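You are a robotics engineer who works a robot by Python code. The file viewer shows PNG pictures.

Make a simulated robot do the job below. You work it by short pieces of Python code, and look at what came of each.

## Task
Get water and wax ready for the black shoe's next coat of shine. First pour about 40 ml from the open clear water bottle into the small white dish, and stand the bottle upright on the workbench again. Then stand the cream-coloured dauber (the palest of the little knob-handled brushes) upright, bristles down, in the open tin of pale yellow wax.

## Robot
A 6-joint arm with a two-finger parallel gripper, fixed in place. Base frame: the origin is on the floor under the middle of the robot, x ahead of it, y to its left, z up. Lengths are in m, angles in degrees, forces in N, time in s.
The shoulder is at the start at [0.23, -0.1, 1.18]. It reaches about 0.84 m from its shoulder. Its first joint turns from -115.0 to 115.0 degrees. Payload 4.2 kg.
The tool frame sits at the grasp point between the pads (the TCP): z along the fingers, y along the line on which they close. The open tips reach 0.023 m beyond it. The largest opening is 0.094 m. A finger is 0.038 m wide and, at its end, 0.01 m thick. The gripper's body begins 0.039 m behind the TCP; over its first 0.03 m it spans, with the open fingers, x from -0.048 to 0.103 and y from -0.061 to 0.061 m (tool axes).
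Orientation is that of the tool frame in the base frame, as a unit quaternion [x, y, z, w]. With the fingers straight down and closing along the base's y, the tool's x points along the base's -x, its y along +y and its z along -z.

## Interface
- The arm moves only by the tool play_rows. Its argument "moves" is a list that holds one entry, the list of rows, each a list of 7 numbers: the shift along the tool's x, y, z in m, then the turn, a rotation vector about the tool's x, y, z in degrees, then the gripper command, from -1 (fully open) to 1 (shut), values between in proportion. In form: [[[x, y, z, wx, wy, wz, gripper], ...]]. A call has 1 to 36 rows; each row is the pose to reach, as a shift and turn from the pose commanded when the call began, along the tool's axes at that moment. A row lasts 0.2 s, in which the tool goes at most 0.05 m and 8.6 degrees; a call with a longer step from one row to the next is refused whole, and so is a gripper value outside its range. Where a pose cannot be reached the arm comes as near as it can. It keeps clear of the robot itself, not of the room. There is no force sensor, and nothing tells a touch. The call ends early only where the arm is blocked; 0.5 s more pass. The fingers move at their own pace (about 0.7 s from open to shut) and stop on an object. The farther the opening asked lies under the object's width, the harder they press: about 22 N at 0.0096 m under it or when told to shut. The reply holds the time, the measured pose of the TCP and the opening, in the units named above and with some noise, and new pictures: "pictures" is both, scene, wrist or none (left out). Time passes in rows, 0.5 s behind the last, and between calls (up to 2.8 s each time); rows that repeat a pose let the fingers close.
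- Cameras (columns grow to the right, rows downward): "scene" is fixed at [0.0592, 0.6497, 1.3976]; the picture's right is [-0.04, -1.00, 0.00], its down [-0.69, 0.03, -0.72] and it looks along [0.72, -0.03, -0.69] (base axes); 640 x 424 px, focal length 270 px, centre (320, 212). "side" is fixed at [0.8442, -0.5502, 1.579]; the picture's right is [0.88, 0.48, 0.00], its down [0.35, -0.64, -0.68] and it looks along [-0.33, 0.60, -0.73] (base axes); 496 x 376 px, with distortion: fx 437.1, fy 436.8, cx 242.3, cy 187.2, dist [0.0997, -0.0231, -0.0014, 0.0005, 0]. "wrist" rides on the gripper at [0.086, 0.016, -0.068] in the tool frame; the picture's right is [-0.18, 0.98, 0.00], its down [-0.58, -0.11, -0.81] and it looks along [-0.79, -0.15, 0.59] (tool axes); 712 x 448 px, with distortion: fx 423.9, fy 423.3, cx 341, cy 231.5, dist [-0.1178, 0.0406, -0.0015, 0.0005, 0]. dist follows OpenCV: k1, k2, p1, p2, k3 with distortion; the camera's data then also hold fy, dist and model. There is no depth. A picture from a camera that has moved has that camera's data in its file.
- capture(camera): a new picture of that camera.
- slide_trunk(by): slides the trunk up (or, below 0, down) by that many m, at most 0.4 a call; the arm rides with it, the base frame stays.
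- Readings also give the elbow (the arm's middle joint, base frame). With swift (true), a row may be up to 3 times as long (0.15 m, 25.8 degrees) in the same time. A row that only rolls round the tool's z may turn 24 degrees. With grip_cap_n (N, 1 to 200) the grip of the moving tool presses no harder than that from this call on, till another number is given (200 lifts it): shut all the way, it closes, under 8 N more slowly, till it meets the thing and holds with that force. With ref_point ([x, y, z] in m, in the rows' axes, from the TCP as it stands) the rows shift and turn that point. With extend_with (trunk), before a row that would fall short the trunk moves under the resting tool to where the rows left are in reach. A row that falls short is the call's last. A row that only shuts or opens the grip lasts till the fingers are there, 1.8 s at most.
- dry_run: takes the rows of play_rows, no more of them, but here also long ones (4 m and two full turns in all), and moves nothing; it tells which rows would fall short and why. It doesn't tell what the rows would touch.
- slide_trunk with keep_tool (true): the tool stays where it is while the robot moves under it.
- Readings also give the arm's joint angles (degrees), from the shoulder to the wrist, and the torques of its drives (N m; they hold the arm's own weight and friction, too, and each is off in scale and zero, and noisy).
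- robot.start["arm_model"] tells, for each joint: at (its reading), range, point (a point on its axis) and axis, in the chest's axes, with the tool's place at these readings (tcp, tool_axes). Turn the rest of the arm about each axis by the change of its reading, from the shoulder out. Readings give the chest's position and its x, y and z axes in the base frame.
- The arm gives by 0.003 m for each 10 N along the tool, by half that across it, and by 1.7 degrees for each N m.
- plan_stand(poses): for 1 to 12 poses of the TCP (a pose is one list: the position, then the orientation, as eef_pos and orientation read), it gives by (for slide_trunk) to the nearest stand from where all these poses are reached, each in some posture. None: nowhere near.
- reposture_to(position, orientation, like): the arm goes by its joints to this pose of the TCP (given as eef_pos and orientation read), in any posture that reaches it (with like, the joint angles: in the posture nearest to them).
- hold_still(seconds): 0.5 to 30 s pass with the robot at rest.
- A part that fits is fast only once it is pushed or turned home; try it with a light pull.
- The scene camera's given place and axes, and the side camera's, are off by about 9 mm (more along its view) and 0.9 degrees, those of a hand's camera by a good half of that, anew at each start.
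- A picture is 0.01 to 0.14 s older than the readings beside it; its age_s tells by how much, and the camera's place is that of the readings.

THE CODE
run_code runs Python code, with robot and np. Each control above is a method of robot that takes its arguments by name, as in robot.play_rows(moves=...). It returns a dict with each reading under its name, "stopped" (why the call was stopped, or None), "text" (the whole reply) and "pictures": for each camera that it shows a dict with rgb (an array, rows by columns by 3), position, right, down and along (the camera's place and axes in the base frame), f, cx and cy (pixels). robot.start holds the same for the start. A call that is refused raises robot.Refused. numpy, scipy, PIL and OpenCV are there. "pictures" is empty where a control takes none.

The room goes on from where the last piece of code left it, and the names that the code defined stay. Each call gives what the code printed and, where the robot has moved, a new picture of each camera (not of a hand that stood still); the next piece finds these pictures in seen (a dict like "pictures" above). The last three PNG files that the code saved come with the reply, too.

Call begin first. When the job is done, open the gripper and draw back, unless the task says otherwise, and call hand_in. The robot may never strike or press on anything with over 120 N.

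Request:
begin()

```text
The code runs in /workdir/runs/start0.
clock: 0.0
eef_pos: [0.5246, 0.2972, 1.1237]
orientation: [0.0, 1.0, 0.0, 0.0]
finger_gap: 0.0944
joint angles: [-53.5, 33.2, 0.0, 92.6, 0.0, 54.2, 53.5]
joint torques: [0.61, -17.72, 0.85, -8.4, 0.06, 0.23, 0.03]
elbow: [0.3615, 0.0801, 1.4533]
trunk travel left (down, up): [-0.775, 0.215]
chest position: [0.2302, -0.0001, 1.18]
chest axes: [[1.0, -0.0002, 0.0], [0.0002, 1.0, 0.0], [0.0, 0.0, 1.0]]
at 0 s; pictures: scene, wrist, side
```

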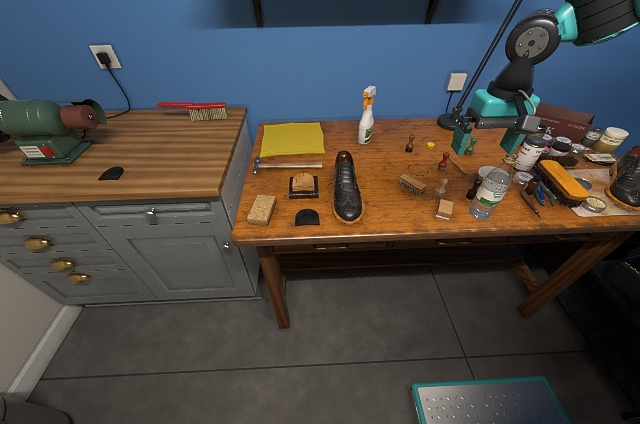

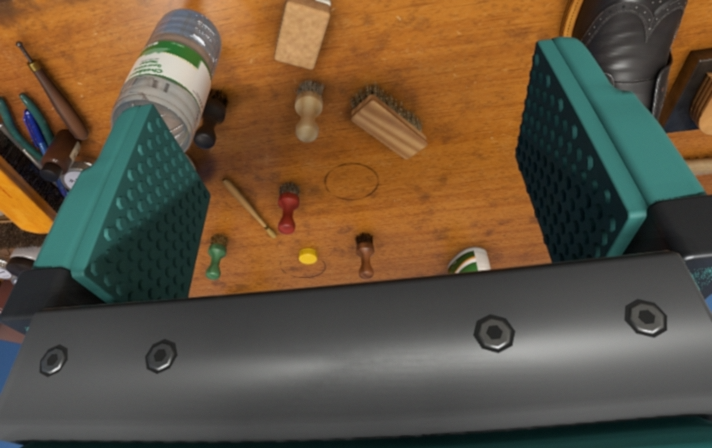

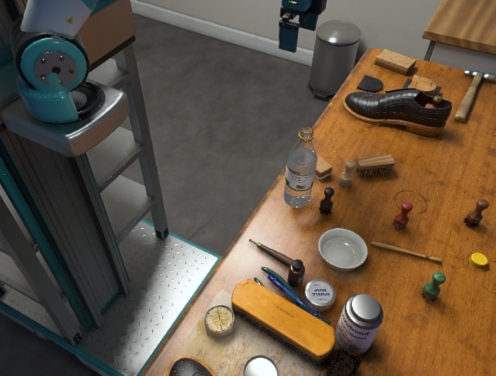

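```python
import cv2, json
from PIL import Image
print(robot.start.keys())
print(robot.start['arm_model'])
print(robot.start['text'])
for k,p in robot.start['pictures'].items():
    print(k,{a:(b if a!='rgb' else b.shape) for a,b in p.items()})
def save(p,name,box=None,s=3):
    im=p['rgb'] if isinstance(p,dict) else p
    im=Image.fromarray(np.asarray(im).astype(np.uint8))
    if box: im=im.crop(box)
    im=im.resize((int(im.width*s),int(im.height*s)),Image.BICUBIC)
    im.save(name)
P0=robot.start['pictures']
save(P0['side'],'a.png',(170,100,496,376),4)
save(P0['scene'],'b.png',(380,80,640,260),5)
save(P0['wrist'],'c.png',None,2)
```

```text
dict_keys(['stopped', 'text', 'clock', 'eef_pos', 'orientation', 'finger_gap', 'joint angles', 'joint torques', 'elbow', 'trunk travel left (down, up)', 'chest position', 'chest axes', 'pictures', 'arm_model'])
{'at': [-53.51, 33.18, 0.0, 92.61, 0.01, 54.21, 53.51], 'range': [[-112.0, 112.0], [-18.0, 155.0], [0.0, 0.0], [2.0, 147.0], [-84.0, 84.0], [-115.0, 115.0], [-172.0, 172.0]], 'point': [[-0.0001, -0.1, -0.0999], [-0.0001, -0.1, 0.0001], [0.0341, -0.0538, 0.0879], [0.1319, 0.0785, 0.2729], [0.2576, 0.2483, 0.1656], [0.2943, 0.2979, 0.1211], [0.2943, 0.2979, 0.0511]], 'axis': [[0.0, 0.0, -1.0], [-0.804, 0.5946, 0.0], [0.0, 0.0, 0.0], [-0.804, 0.5946, 0.0], [-0.3477, -0.4702, -0.8112], [-0.8039, 0.5948, -0.0002], [0.0001, -0.0001, -1.0]], 'slides': [False, False, False, False, False, False, False], 'tcp': [0.2943, 0.2979, -0.0559], 'tool_axes': [[-1.0, 0.0, -0.0001], [0.0, 1.0, -0.0001], [0.0001, -0.0001, -1.0]]}
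clock: 0.0
eef_pos: [0.5246, 0.2972, 1.1237]
orientation: [0.0, 1.0, 0.0, 0.0]
finger_gap: 0.0944
joint angles: [-53.5, 33.2, 0.0, 92.6, 0.0, 54.2, 53.5]
joint torques: [0.61, -17.72, 0.85, -8.4, 0.06, 0.23, 0.03]
elbow: [0.3615, 0.0801, 1.4533]
trunk travel left (down, up): [-0.775, 0.215]
chest position: [0.2302, -0.0001, 1.18]
chest axes: [[1.0, -0.0002, 0.0], [0.0002, 1.0, 0.0], [0.0, 0.0, 1.0]]
scene {'position': array([0.0592, 0.6497, 1.3976]), 'right': array([-0.0379, -0.9993,  0.    ]), 'down': array([-0.6907,  0.0262, -0.7226]), 'along': array([ 0.7221, -0.0274, -0.6912]), 'f': 270.2, 'cx': 320.0, 'cy': 212.0, 'age_s': 0.067, 'rgb': (424, 640, 3)}
wrist {'position': array([0.4393, 0.3132, 1.1916]), 'right': array([ 1.831e-01,  9.831e-01, -4.000e-04]), 'down': array([ 0.5823, -0.1082,  0.8057]), 'along': array([ 0.792 , -0.1478, -0.5923]), 'f': 423.9, 'cx': 341.0, 'cy': 231.5, 'fy': 423.3, 'dist': array([-0.1178,  0.0406, -0.0015,  0.0005,  0.    ]), 'model': 'radial', 'age_s': 0.035, 'rgb': (448, 712, 3)}
side {'position': array([ 0.8442, -0.5502,  1.579 ]), 'right': array([0.875 , 0.4841, 0.    ]), 'down': array([ 0.3548, -0.6413, -0.6803]), 'along': array([-0.3293,  0.5952, -0.733 ]), 'f': 437.1, 'cx': 242.3, 'cy': 187.2, 'fy': 436.8, 'dist': array([ 0.0997, -0.0231, -0.0014,  0.0005,  0.    ]), 'model': 'radial', 'age_s': 0.055, 'rgb': (376, 496, 3)}
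at 0 s; pictures: a.png, b.png, c.png
```

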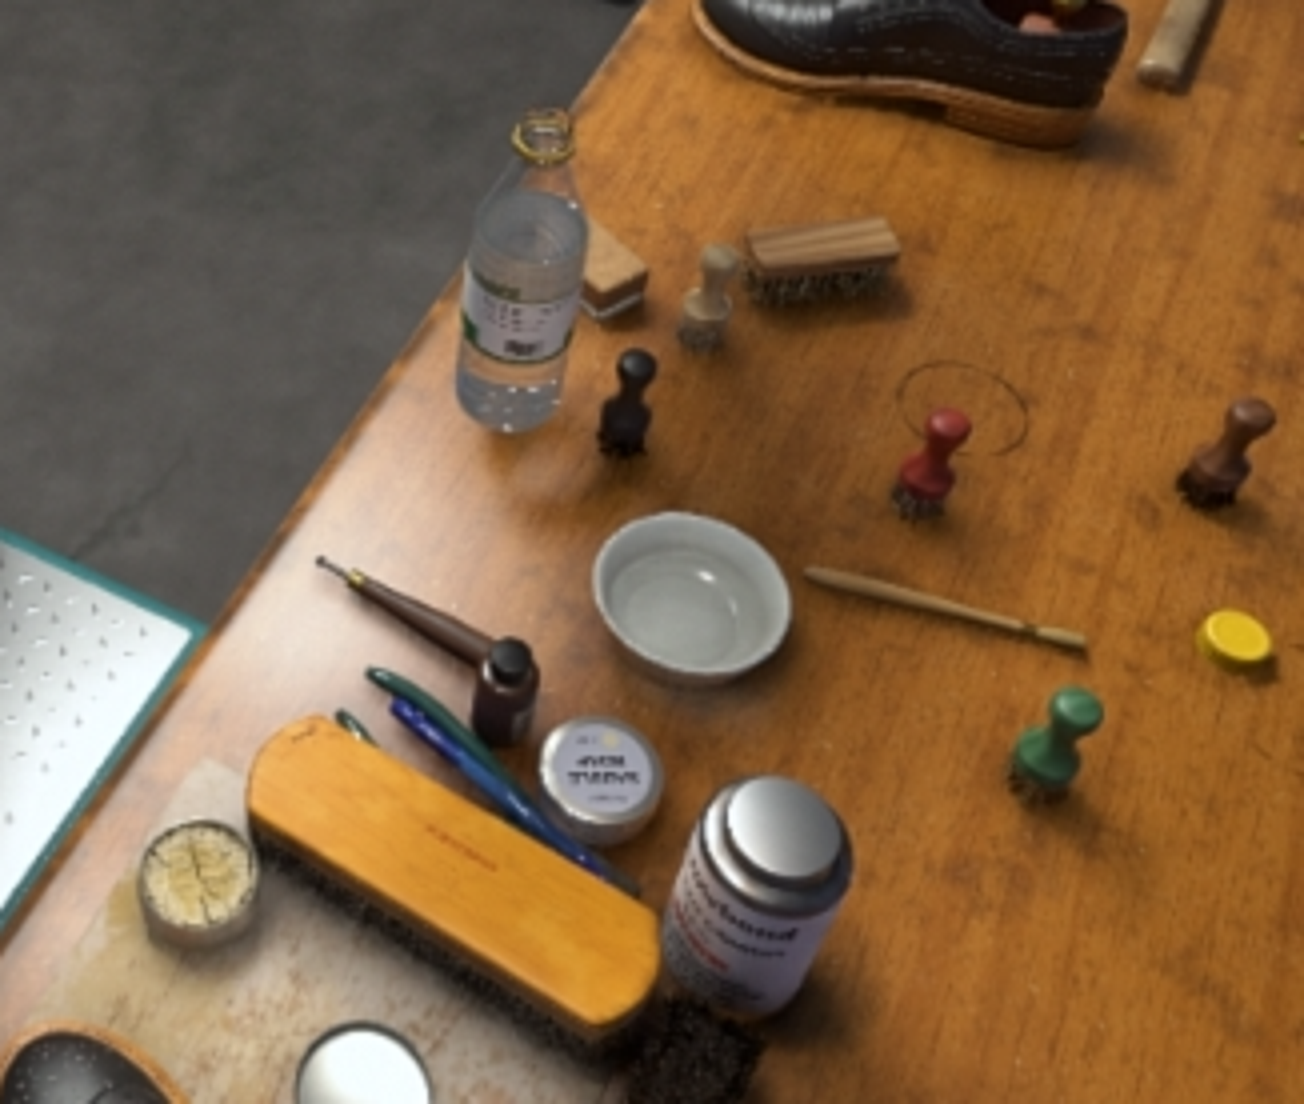

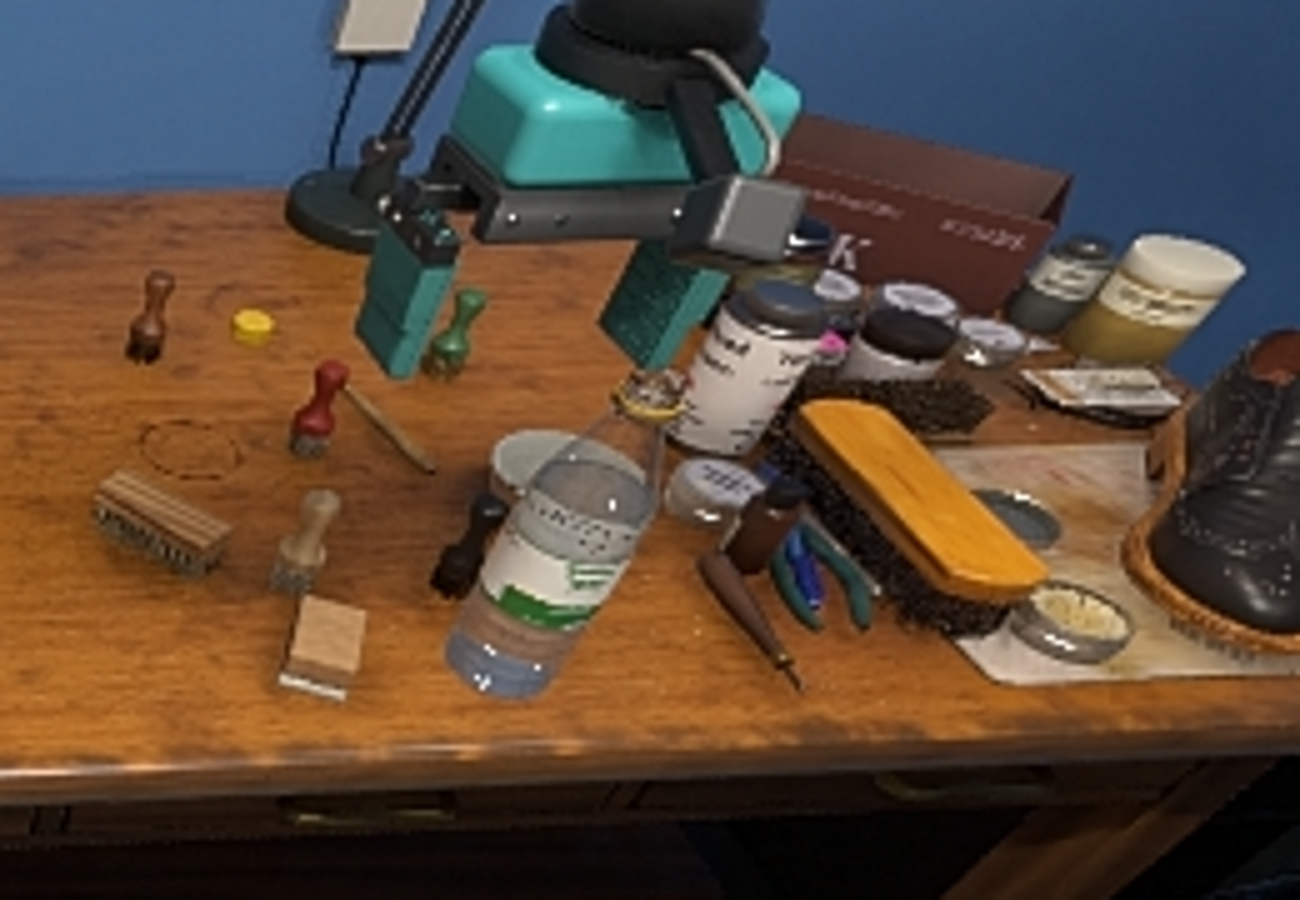

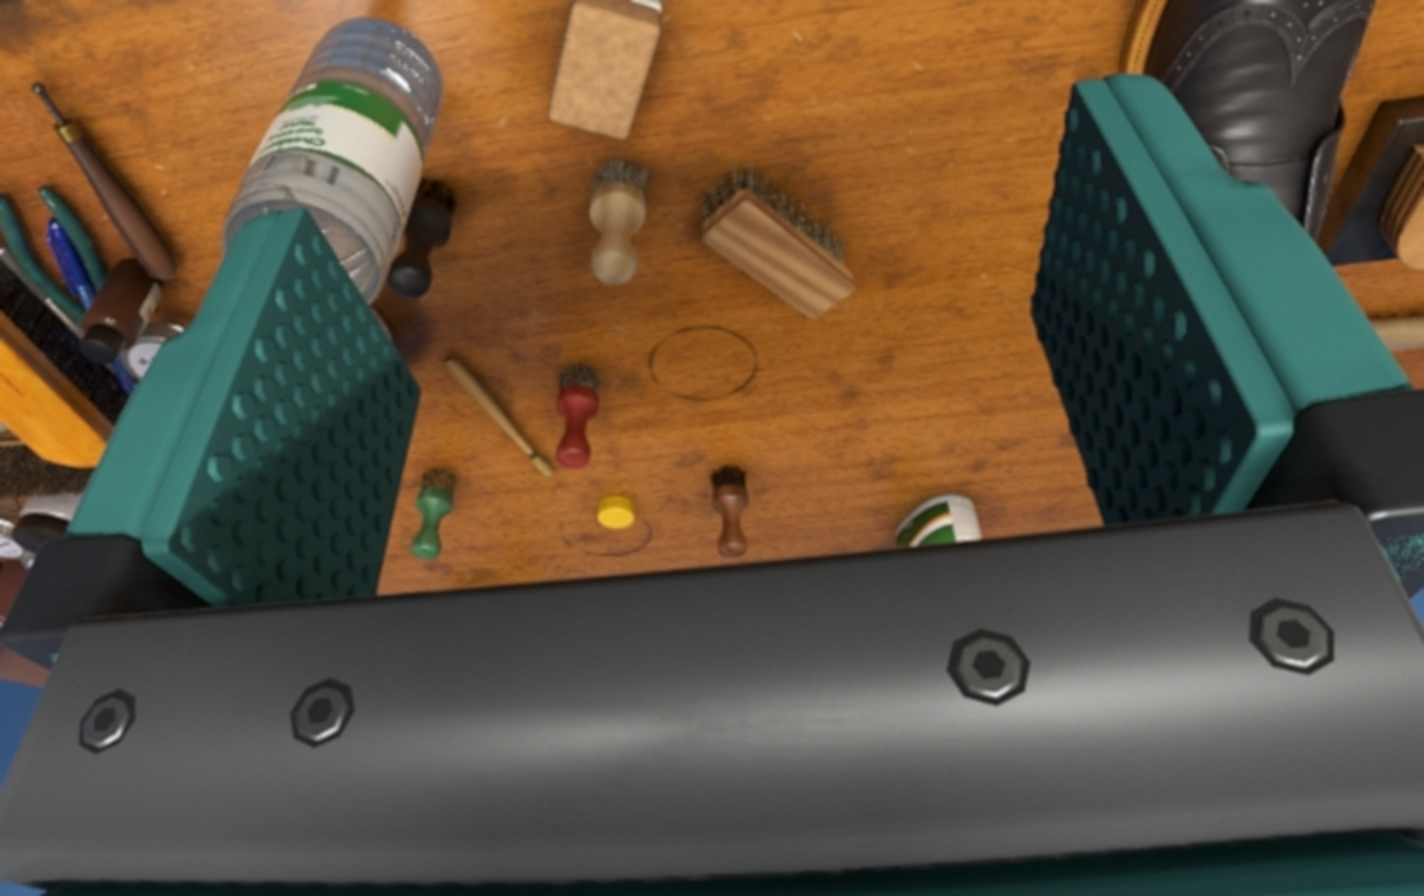

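```python
from scipy.spatial.transform import Rotation as Rot
from scipy.optimize import least_squares
np.set_printoptions(precision=4,suppress=True)
def Kd(p):
    K=np.array([[p['f'],0,p['cx']],[0,p.get('fy',p['f']),p['cy']],[0,0,1.]])
    d=np.array(p.get('dist',np.zeros(5)),float)
    return K,d
def Rc(p):
    M=np.array([p['right'],p['down'],p['along']],float).T
    u,s,vt=np.linalg.svd(M); return u@vt
def ray(p,uv):
    K,d=Kd(p)
    n=cv2.undistortPointsIter(np.array([[uv]],float),K,d,None,None,(3,100,1e-9))[0,0]
    v=Rc(p)@np.array([n[0],n[1],1.]); return np.array(p['position'],float),v/np.linalg.norm(v)
def proj(p,X):
    K,d=Kd(p); X=np.atleast_2d(X).astype(float)
    Xc=(X-np.array(p['position']))@Rc(p)
    return cv2.projectPoints(Xc,np.zeros(3),np.zeros(3),K,d)[0][:,0]
def onz(p,uv,z):
    o,v=ray(p,uv); return o+v*(z-o[2])/v[2]
def tri(obs):
    A=np.zeros((3,3));b=np.zeros(3)
    for p,uv in obs:
        o,v=ray(p,uv);M=np.eye(3)-np.outer(v,v);A+=M;b+=M@o
    X=np.linalg.solve(A,b)
    return X,[np.round(proj(p,X)[0]-np.array(uv),1) for p,uv in obs]
sd=lambda x,y:(P0['side'],(170+x/4,100+y/4))
sc=lambda x,y:(P0['scene'],(380+x/5,80+y/5))
wr=lambda x,y:(P0['wrist'],(x/2,y/2))
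pts={'cap':[sd(1235,636),sc(253,322),wr(616,514)],
'ring':[sd(962,408),sc(190,449),wr(703,362)],
'creamtop':[sd(720,260),sc(322,502),wr(613,264)],
'redtop':[sd(948,428),sc(332,374),wr(573,452)],
'blacktop':[sd(636,367),sc(489,508),wr(410,278)],
'greentop':[sd(1076,710),sc(472,300),wr(427,546)],
'browntop':[sd(1250,416),sc(160,283),wr(732,543)],
'awltip':[sd(321,562),sc(800,688),wr(39,90)],
'bottlemouth':[sd(545,123),sc(656,380)],
'dish':[sd(692,592),sc(568,468)],
'tin':[sd(198,875),sc(1075,612)],
'smallbottle':[sd(511,657),sc(787,490),wr(98,347)],
'cantop':[sd(785,826),sc(782,300)],
}
for k,o in pts.items(): print(k,*tri(o))
```

```text
cap [1.0262 0.1477 0.8108] [array([ 7.1, -3.7]), array([1.8, 5.4]), array([0.4, 5.8])]
ring [0.8668 0.2471 0.7999] [array([ 5.3, -3.5]), array([1.7, 5.6]), array([-0.7,  7.2])]
creamtop [0.7149 0.2256 0.8675] [array([ 4.9, -3.3]), array([2.2, 5.9]), array([-0.9,  8.8])]
redtop [0.8635 0.1619 0.8661] [array([ 5.9, -3.3]), array([2. , 5.4]), array([0.1, 6.3])]
blacktop [0.7043 0.1215 0.8676] [array([ 5.3, -3. ]), array([2.9, 6. ]), array([0.4, 9.2])]
greentop [0.9583 0.017  0.868 ] [array([ 7.2, -3.2]), array([2.1, 5.3]), array([0.6, 6. ])]
browntop [0.9969 0.2481 0.8656] [array([ 6.5, -4. ]), array([1.6, 5.3]), array([0.1, 5.3])]
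awltip [ 0.5955 -0.045   0.8112] [array([ 4.5, -2.4]), array([4.3, 6.1]), array([ 4.4, 12.8])]
bottlemouth [0.636  0.1221 1.0122] [array([ 7.2, -2.9]), array([4.6, 4.2])]
dish [0.7859 0.0135 0.844 ] [array([ 8.7, -2.8]), array([4.1, 3.8])]
tin [ 0.6439 -0.2412  0.8361] [array([ 8.6, -0.8]), array([6. , 2.7])]
smallbottle [ 0.7198 -0.0851  0.865 ] [array([ 5.3, -2.3]), array([4.1, 5.7]), array([3.9, 9.6])]
cantop [ 0.8646 -0.1395  0.9259] [array([10.3, -3. ]), array([4. , 3.3])]
at 0 s; pictures: none, as the robot has not moved
```

```python
AM=robot.start['arm_model']
def fk(q,chest_z,full=False):
    R=np.eye(3);t=np.zeros(3);pts_=[]
    for i in range(7):
        p=np.array(AM['point'][i]);pts_.append(R@p+t)
        a=np.array(AM['axis'][i],float)
        if np.linalg.norm(a)<.5: continue
        Ri=Rot.from_rotvec(a/np.linalg.norm(a)*np.radians(q[i]-AM['at'][i])).as_matrix()
        t=t+R@(p-Ri@p);R=R@Ri
    c=np.array([0.2302,-0.0001,chest_z])
    P=R@np.array(AM['tcp'])+t+c; Rt=R@np.array(AM['tool_axes']).T
    if full: return P,Rt,np.array(pts_)+c
    return P,Rt
idx=[0,1,3,4,5,6]
LO=np.array([AM['range'][i][0] for i in idx]);HI=np.array([AM['range'][i][1] for i in idx])
def ik(P,R,cz,q0):
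    def full(x):
        q=np.zeros(7);q[idx]=x;return q
    def f(x):
        p,r=fk(full(x),cz)
        return np.r_[(p-P)*1000,Rot.from_matrix(R.T@r).as_rotvec()*200]
    s=least_squares(f,np.clip(np.array(q0,float)[idx],LO+.01,HI-.01),bounds=(LO,HI))
    return full(s.x),np.linalg.norm(s.fun)
RD=Rot.from_quat([0,1,0,0]).as_matrix()
def ori(yaw=0,pitch=0,roll=0):
    # pitch: fingers swing from straight down toward the heading 'yaw'; roll about tool z
    return Rot.from_euler('z',yaw,degrees=True).as_matrix()@Rot.from_euler('y',-pitch,degrees=True).as_matrix()@RD@Rot.from_euler('z',roll,degrees=True).as_matrix()
class S: pass
S.P=np.array(robot.start['eef_pos']);S.R=RD.copy();S.g=-1.;S.last=robot.start
def meas(r=None):
    r=r or S.last
    return np.array(r['eef_pos']),Rot.from_quat(r['orientation']).as_matrix()
def rep(r):
    S.last=r
    p,R=meas(r)
    e=np.degrees(Rot.from_matrix(S.R.T@R).as_rotvec())
    print('t',r['clock'],'pos',p,'err mm',np.round((p-S.P)*1000,1),'deg',np.round(e,1),'gap',r['finger_gap'],'q',r['joint angles'],'cz',r['chest position'][2],'stopped',r['stopped'])
def rows_of(poses,P0_=None,R0_=None):
    P0_=S.P if P0_ is None else P0_; R0_=S.R if R0_ is None else R0_
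    return [[*map(float,R0_.T@(P-P0_)),*map(float,np.degrees(Rot.from_matrix(R0_.T@R).as_rotvec())),float(g)] for P,R,g in poses]
def play(poses,pictures=None,quiet=False,**kw):
    for i in range(0,len(poses),36):
        ch=poses[i:i+36]
        k=dict(kw)
        if pictures and i+36>=len(poses): k['pictures']=pictures
        r=robot.play_rows(moves=[rows_of(ch)],**k)
        S.P,S.R,S.g=np.array(ch[-1][0],float),np.array(ch[-1][1]),ch[-1][2]
        S.last=r
        if r['stopped'] or not quiet: rep(r)
        if r['stopped']:
            print(r['text']); S.P,S.R=meas(r); raise RuntimeError('stopped')
    return r
def interp(Pa,Ra,Pb,Rb,g,v=0.025,w=5.,smooth=True):
    rv=Rot.from_matrix(Ra.T@Rb).as_rotvec()
    n=max(np.linalg.norm(Pb-Pa)/v,np.degrees(np.linalg.norm(rv))/w)
    n=max(1,int(np.ceil(n*(1.57 if smooth else 1))))
    out=[]
    for i in range(1,n+1):
        s=i/n
        if smooth: s=(1-np.cos(np.pi*s))/2
        out.append((Pa+(Pb-Pa)*s,Ra@Rot.from_rotvec(rv*s).as_matrix(),g))
    return out
def goto(P=None,R=None,g=None,v=0.04,w=7.5,pictures=None,hold=0,**kw):
    P=S.P if P is None else np.array(P,float);R=S.R if R is None else R;g=S.g if g is None else g
    ps=interp(S.P,S.R,P,R,g,v,w)+[(P,R,g)]*hold
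    return play(ps,pictures,**kw)
def check(P,R):
    ps=interp(S.P,S.R,np.array(P,float),R,S.g,0.045,8,False)
    q=np.array(S.last['joint angles']);cz=S.last['chest position'][2];mx=0
    for p,r,g in ps:
        q,e=ik(p,r,cz,q);mx=max(mx,e)
    return np.round(q,1),round(mx,2)
V={}
def snap(name,cams=('wrist',)):
    for c in cams:
        r=robot.capture(camera=c)
        p=r['pictures'][c]; p['tcp']=meas(r) if 'eef_pos' in r else meas(); V[name+'_'+c]=p
    return r
P0['wrist']['tcp']=meas(robot.start);V['0_wrist']=P0['wrist']
print(check([0.55,0.2,1.16],ori(-15,40)))
r=goto([0.55,0.2,1.16],ori(-15,40))
r=snap('1');print(r.keys())
save(V['1_wrist'],'a.png',None,2)
```

```text
(array([-65.3,  22.8,   0. , 115.9,  44.4,  25.1,  54.9]), np.float64(0.0))
t 2.3 pos [0.5488 0.2008 1.1612] err mm [-1.2  0.8  1.2] deg [-0.1 -0.1 -0. ] gap 0.0944 q [-65.6, 22.9, 0.0, 115.9, 44.6, 25.0, 55.0] cz 1.18 stopped None
dict_keys(['stopped', 'text', 'taken', 'pictures'])
at 2 s; pictures: scene, wrist, side, a.png
```

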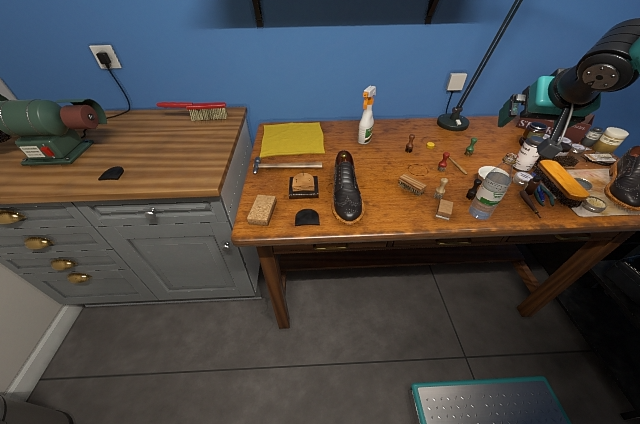

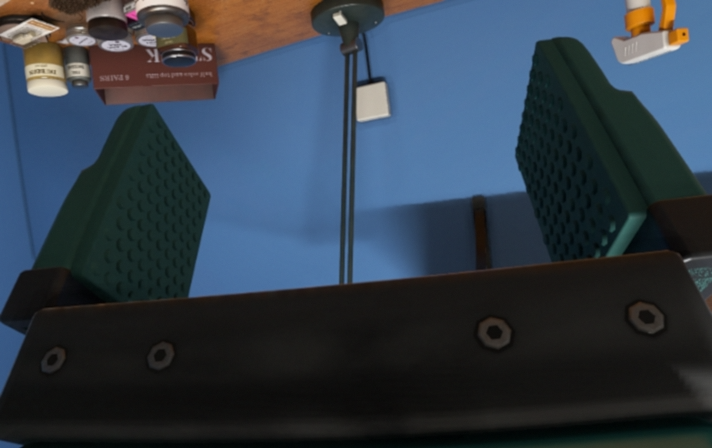

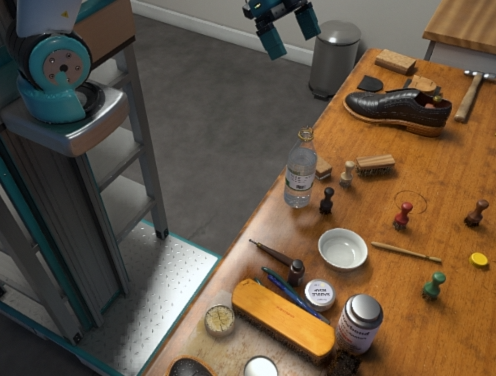

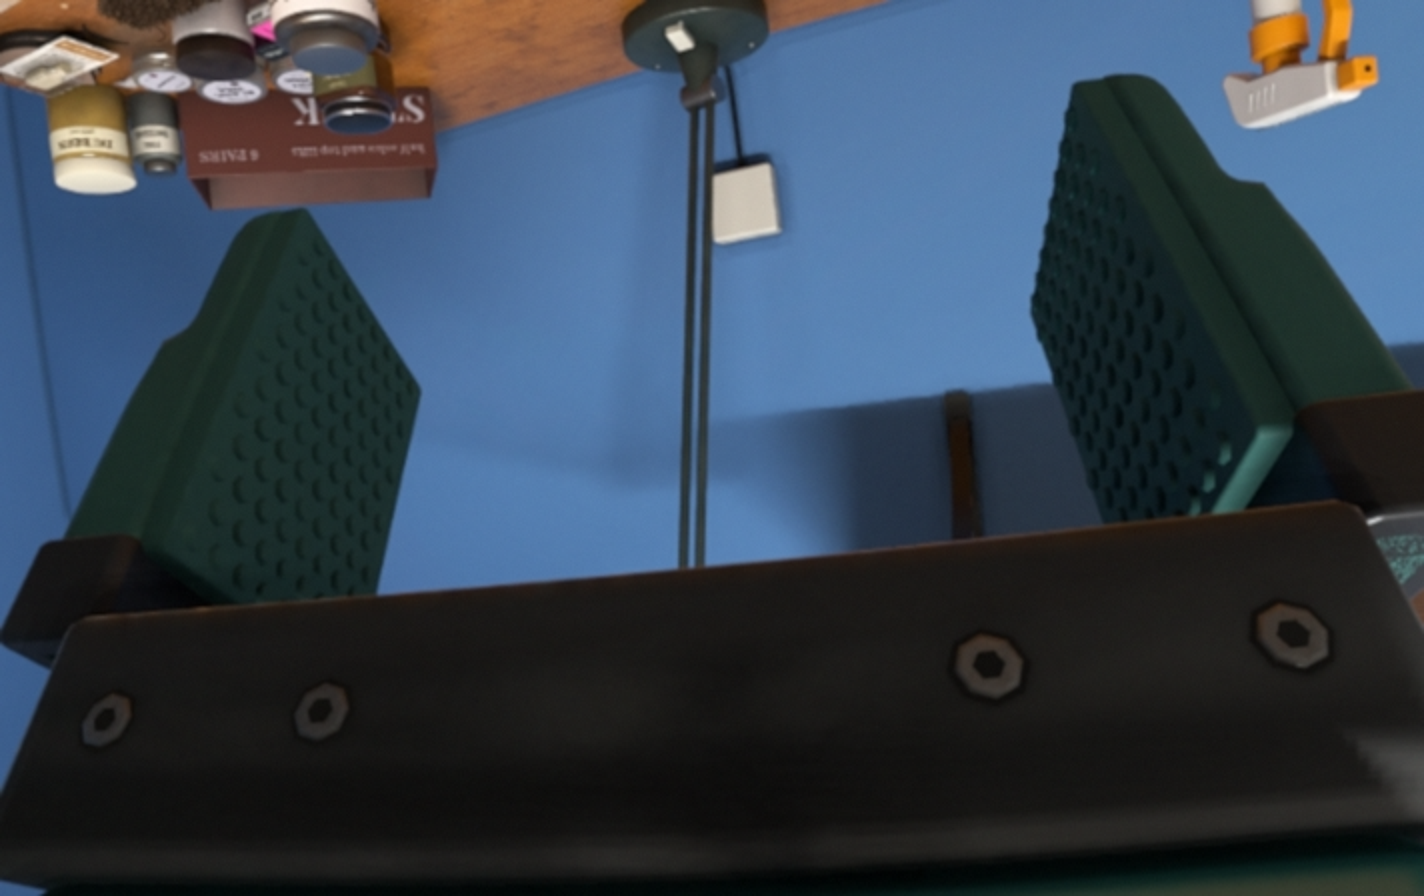

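```python
print(r['text'],r['taken'])
print(check([0.60,0.2,1.25],ori(-10,80)))
r=goto([0.60,0.2,1.25],ori(-10,80))
snap('2');
```

```text
taken 
(array([-70.1,  29.4,   0. , 115.6,  76.1,  -2.3,  54. ]), np.float64(0.0))
t 4.6 pos [0.599  0.201  1.2505] err mm [-1.   1.   0.5] deg [0.  0.  0.2] gap 0.0944 q [-70.3, 29.5, 0.0, 115.5, 76.2, -2.1, 54.0] cz 1.18 stopped None
at 5 s; pictures: scene, wrist, side
```

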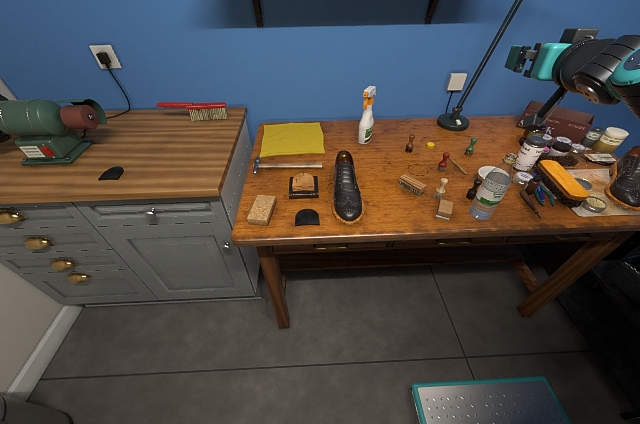

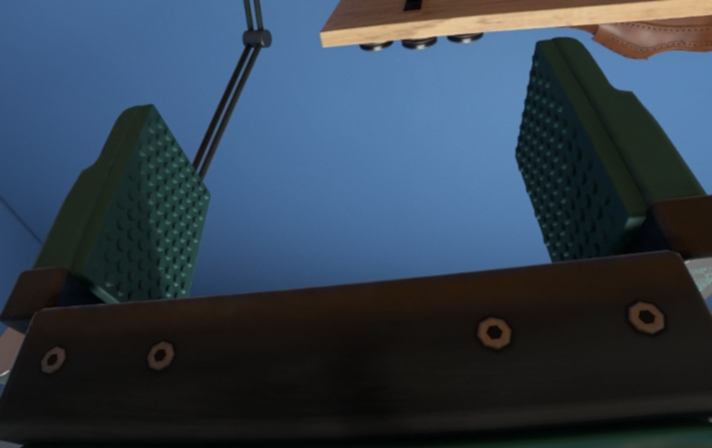

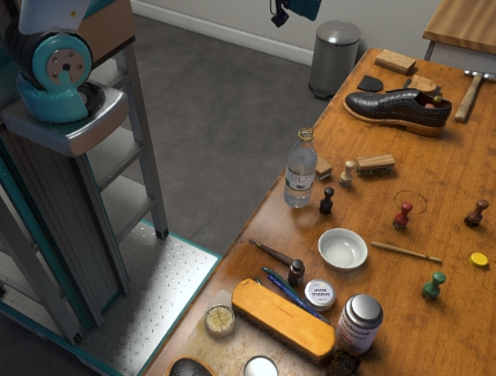

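```python
for nm,P,R in [('3',[0.56,0.16,1.14],ori(-10,-5)),('4',[0.62,0.0,1.12],ori(10,-5)),('5',[0.76,0.03,1.06],ori(10,-25))]:
    print(check(P,R))
    goto(P,R,hold=1);snap(nm)
save(V['3_wrist'],'a.png',(0,0,712,320),2);save(V['4_wrist'],'b.png',(0,0,712,320),2);save(V['5_wrist'],'c.png',(0,0,712,320),2)
```

```text
(array([-35.7,  22.9,   0. , 107.2,  -6. ,  53.2,  50.4]), np.float64(0.0))
t 8.6 pos [0.5592 0.1606 1.1412] err mm [-0.8  0.6  1.2] deg [ 0.1 -0.1 -0. ] gap 0.0944 q [-35.8, 22.8, 0.0, 107.3, -5.9, 53.2, 50.4] cz 1.18 stopped None
(array([-14.1,  23.1,   0. , 111.3,  -0.6,  50.5,   4.6]), np.float64(0.0))
t 10.4 pos [ 0.6209 -0.0016  1.1224] err mm [ 0.9 -1.6  2.4] deg [-0.1 -0.2 -0.1] gap 0.0944 q [-14.0, 22.9, 0.0, 111.2, -0.6, 50.6, 4.2] cz 1.18 stopped None
(array([-10.6,  62. ,   0. ,  52.3, -23.5,  90.4,  24.1]), np.float64(2.09))
t 12.3 pos [0.7563 0.0313 1.0616] err mm [-3.7  1.3  1.6] deg [ 0.4 -0.7  0. ] gap 0.0944 q [-10.2, 61.5, 0.0, 52.5, -27.9, 90.4, 28.1] cz 1.1769 stopped None
at 12 s; pictures: scene, wrist, side, a.png, b.png, c.png
```

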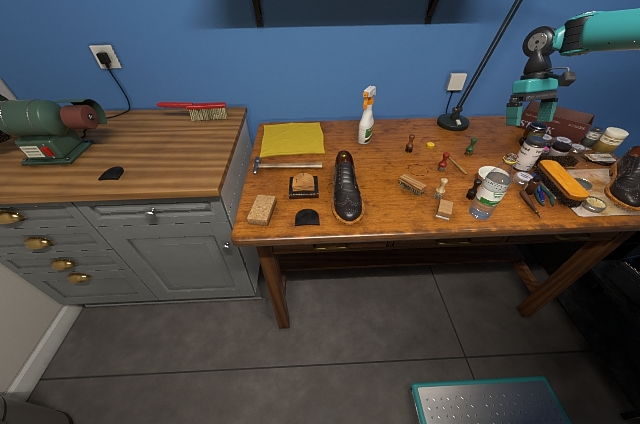

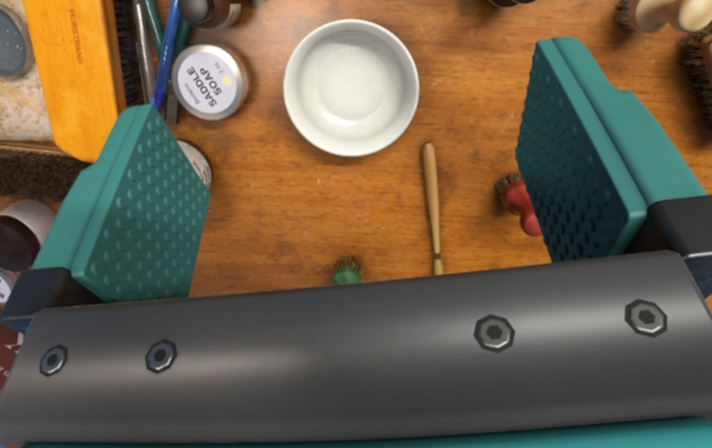

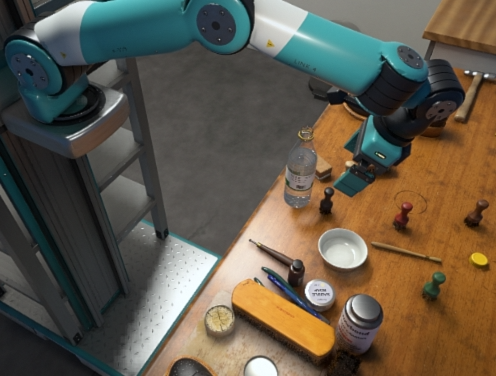

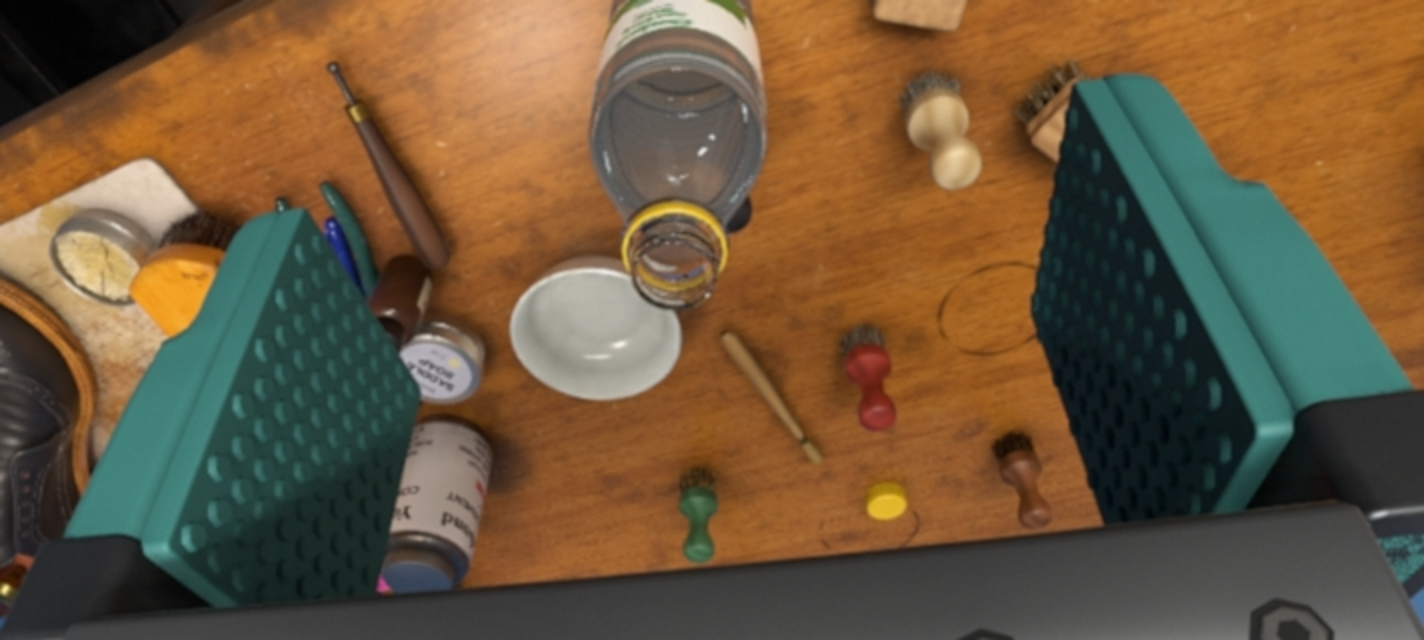

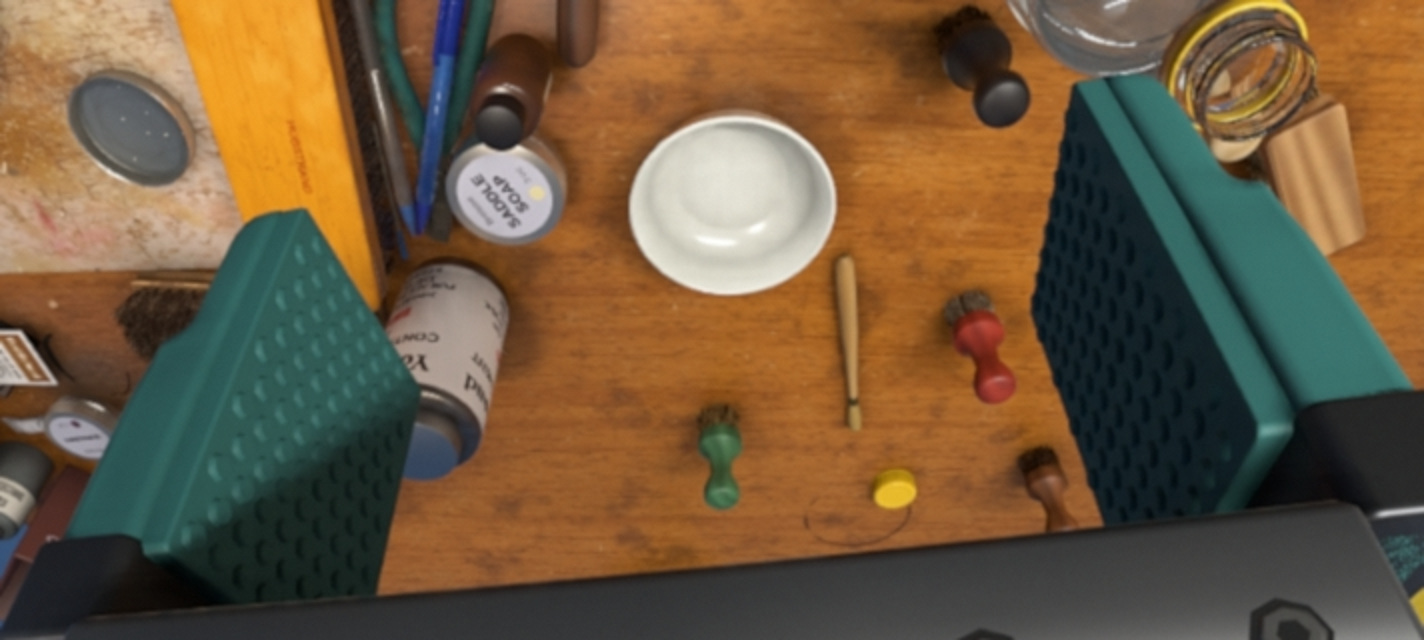

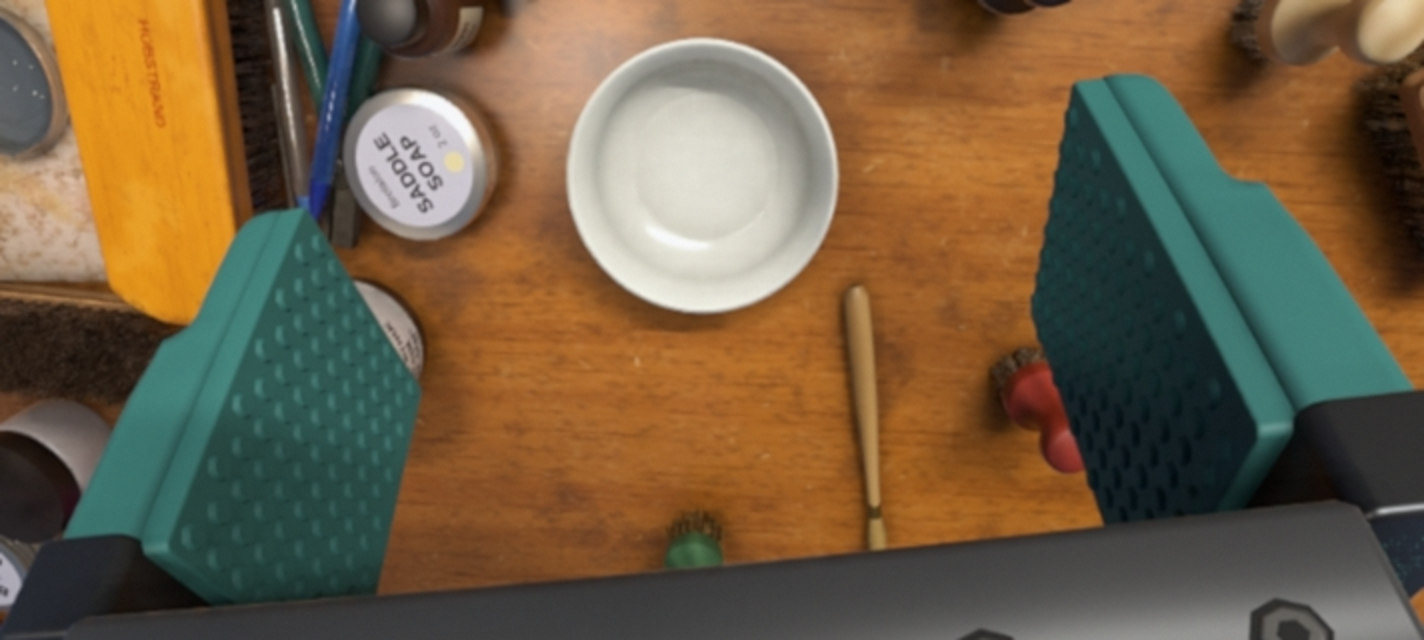

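```python
for nm,P,R in [('6',[0.62,-0.24,1.04],ori(10,-22)),('7',[0.52,-0.22,1.02],ori(0,-3)),('8',[0.58,-0.12,1.10],ori(50,-10))]:
    print(check(P,R))
    goto(P,R,hold=2);snap(nm)
save(V['6_wrist'],'a.png',(0,0,712,320),2);save(V['7_wrist'],'b.png',(0,0,712,320),2);save(V['8_wrist'],'c.png',(0,0,712,320),2)
```

```text
(array([ 24.1,  63.5,   0. ,  60.4, -84. , 101.8,  55.3]), np.float64(70.19))
t 15.1 pos [ 0.617  -0.2408  1.0396] err mm [-3.  -0.8 -0.4] deg [ 0.  -0.2  0.2] gap 0.0944 q [13.5, 39.8, 0.0, 102.4, 15.7, 56.9, -35.2] cz 1.1791 stopped None
(array([ 21.6,  26. ,   0. , 134.9,   1.2,  22. , -22. ]), np.float64(0.0))
t 16.6 pos [ 0.518  -0.2198  1.0209] err mm [-2.   0.2  0.9] deg [ 0.  -0.6 -0.2] gap 0.0944 q [21.8, 25.4, 0.0, 135.7, 1.0, 21.2, -22.3] cz 1.1791 stopped None
(array([ -2.7,  19.6,   0. , 122.7,  10.2,  44. , -54. ]), np.float64(0.0))
t 19.3 pos [ 0.5772 -0.1199  1.0996] err mm [-2.8  0.1 -0.4] deg [ 0.7 -0.3  0.2] gap 0.0944 q [-2.7, 19.0, 0.0, 123.7, 10.3, 43.1, -53.9] cz 1.1791 stopped None
at 19 s; pictures: scene, wrist, side, a.png, b.png, c.png
```

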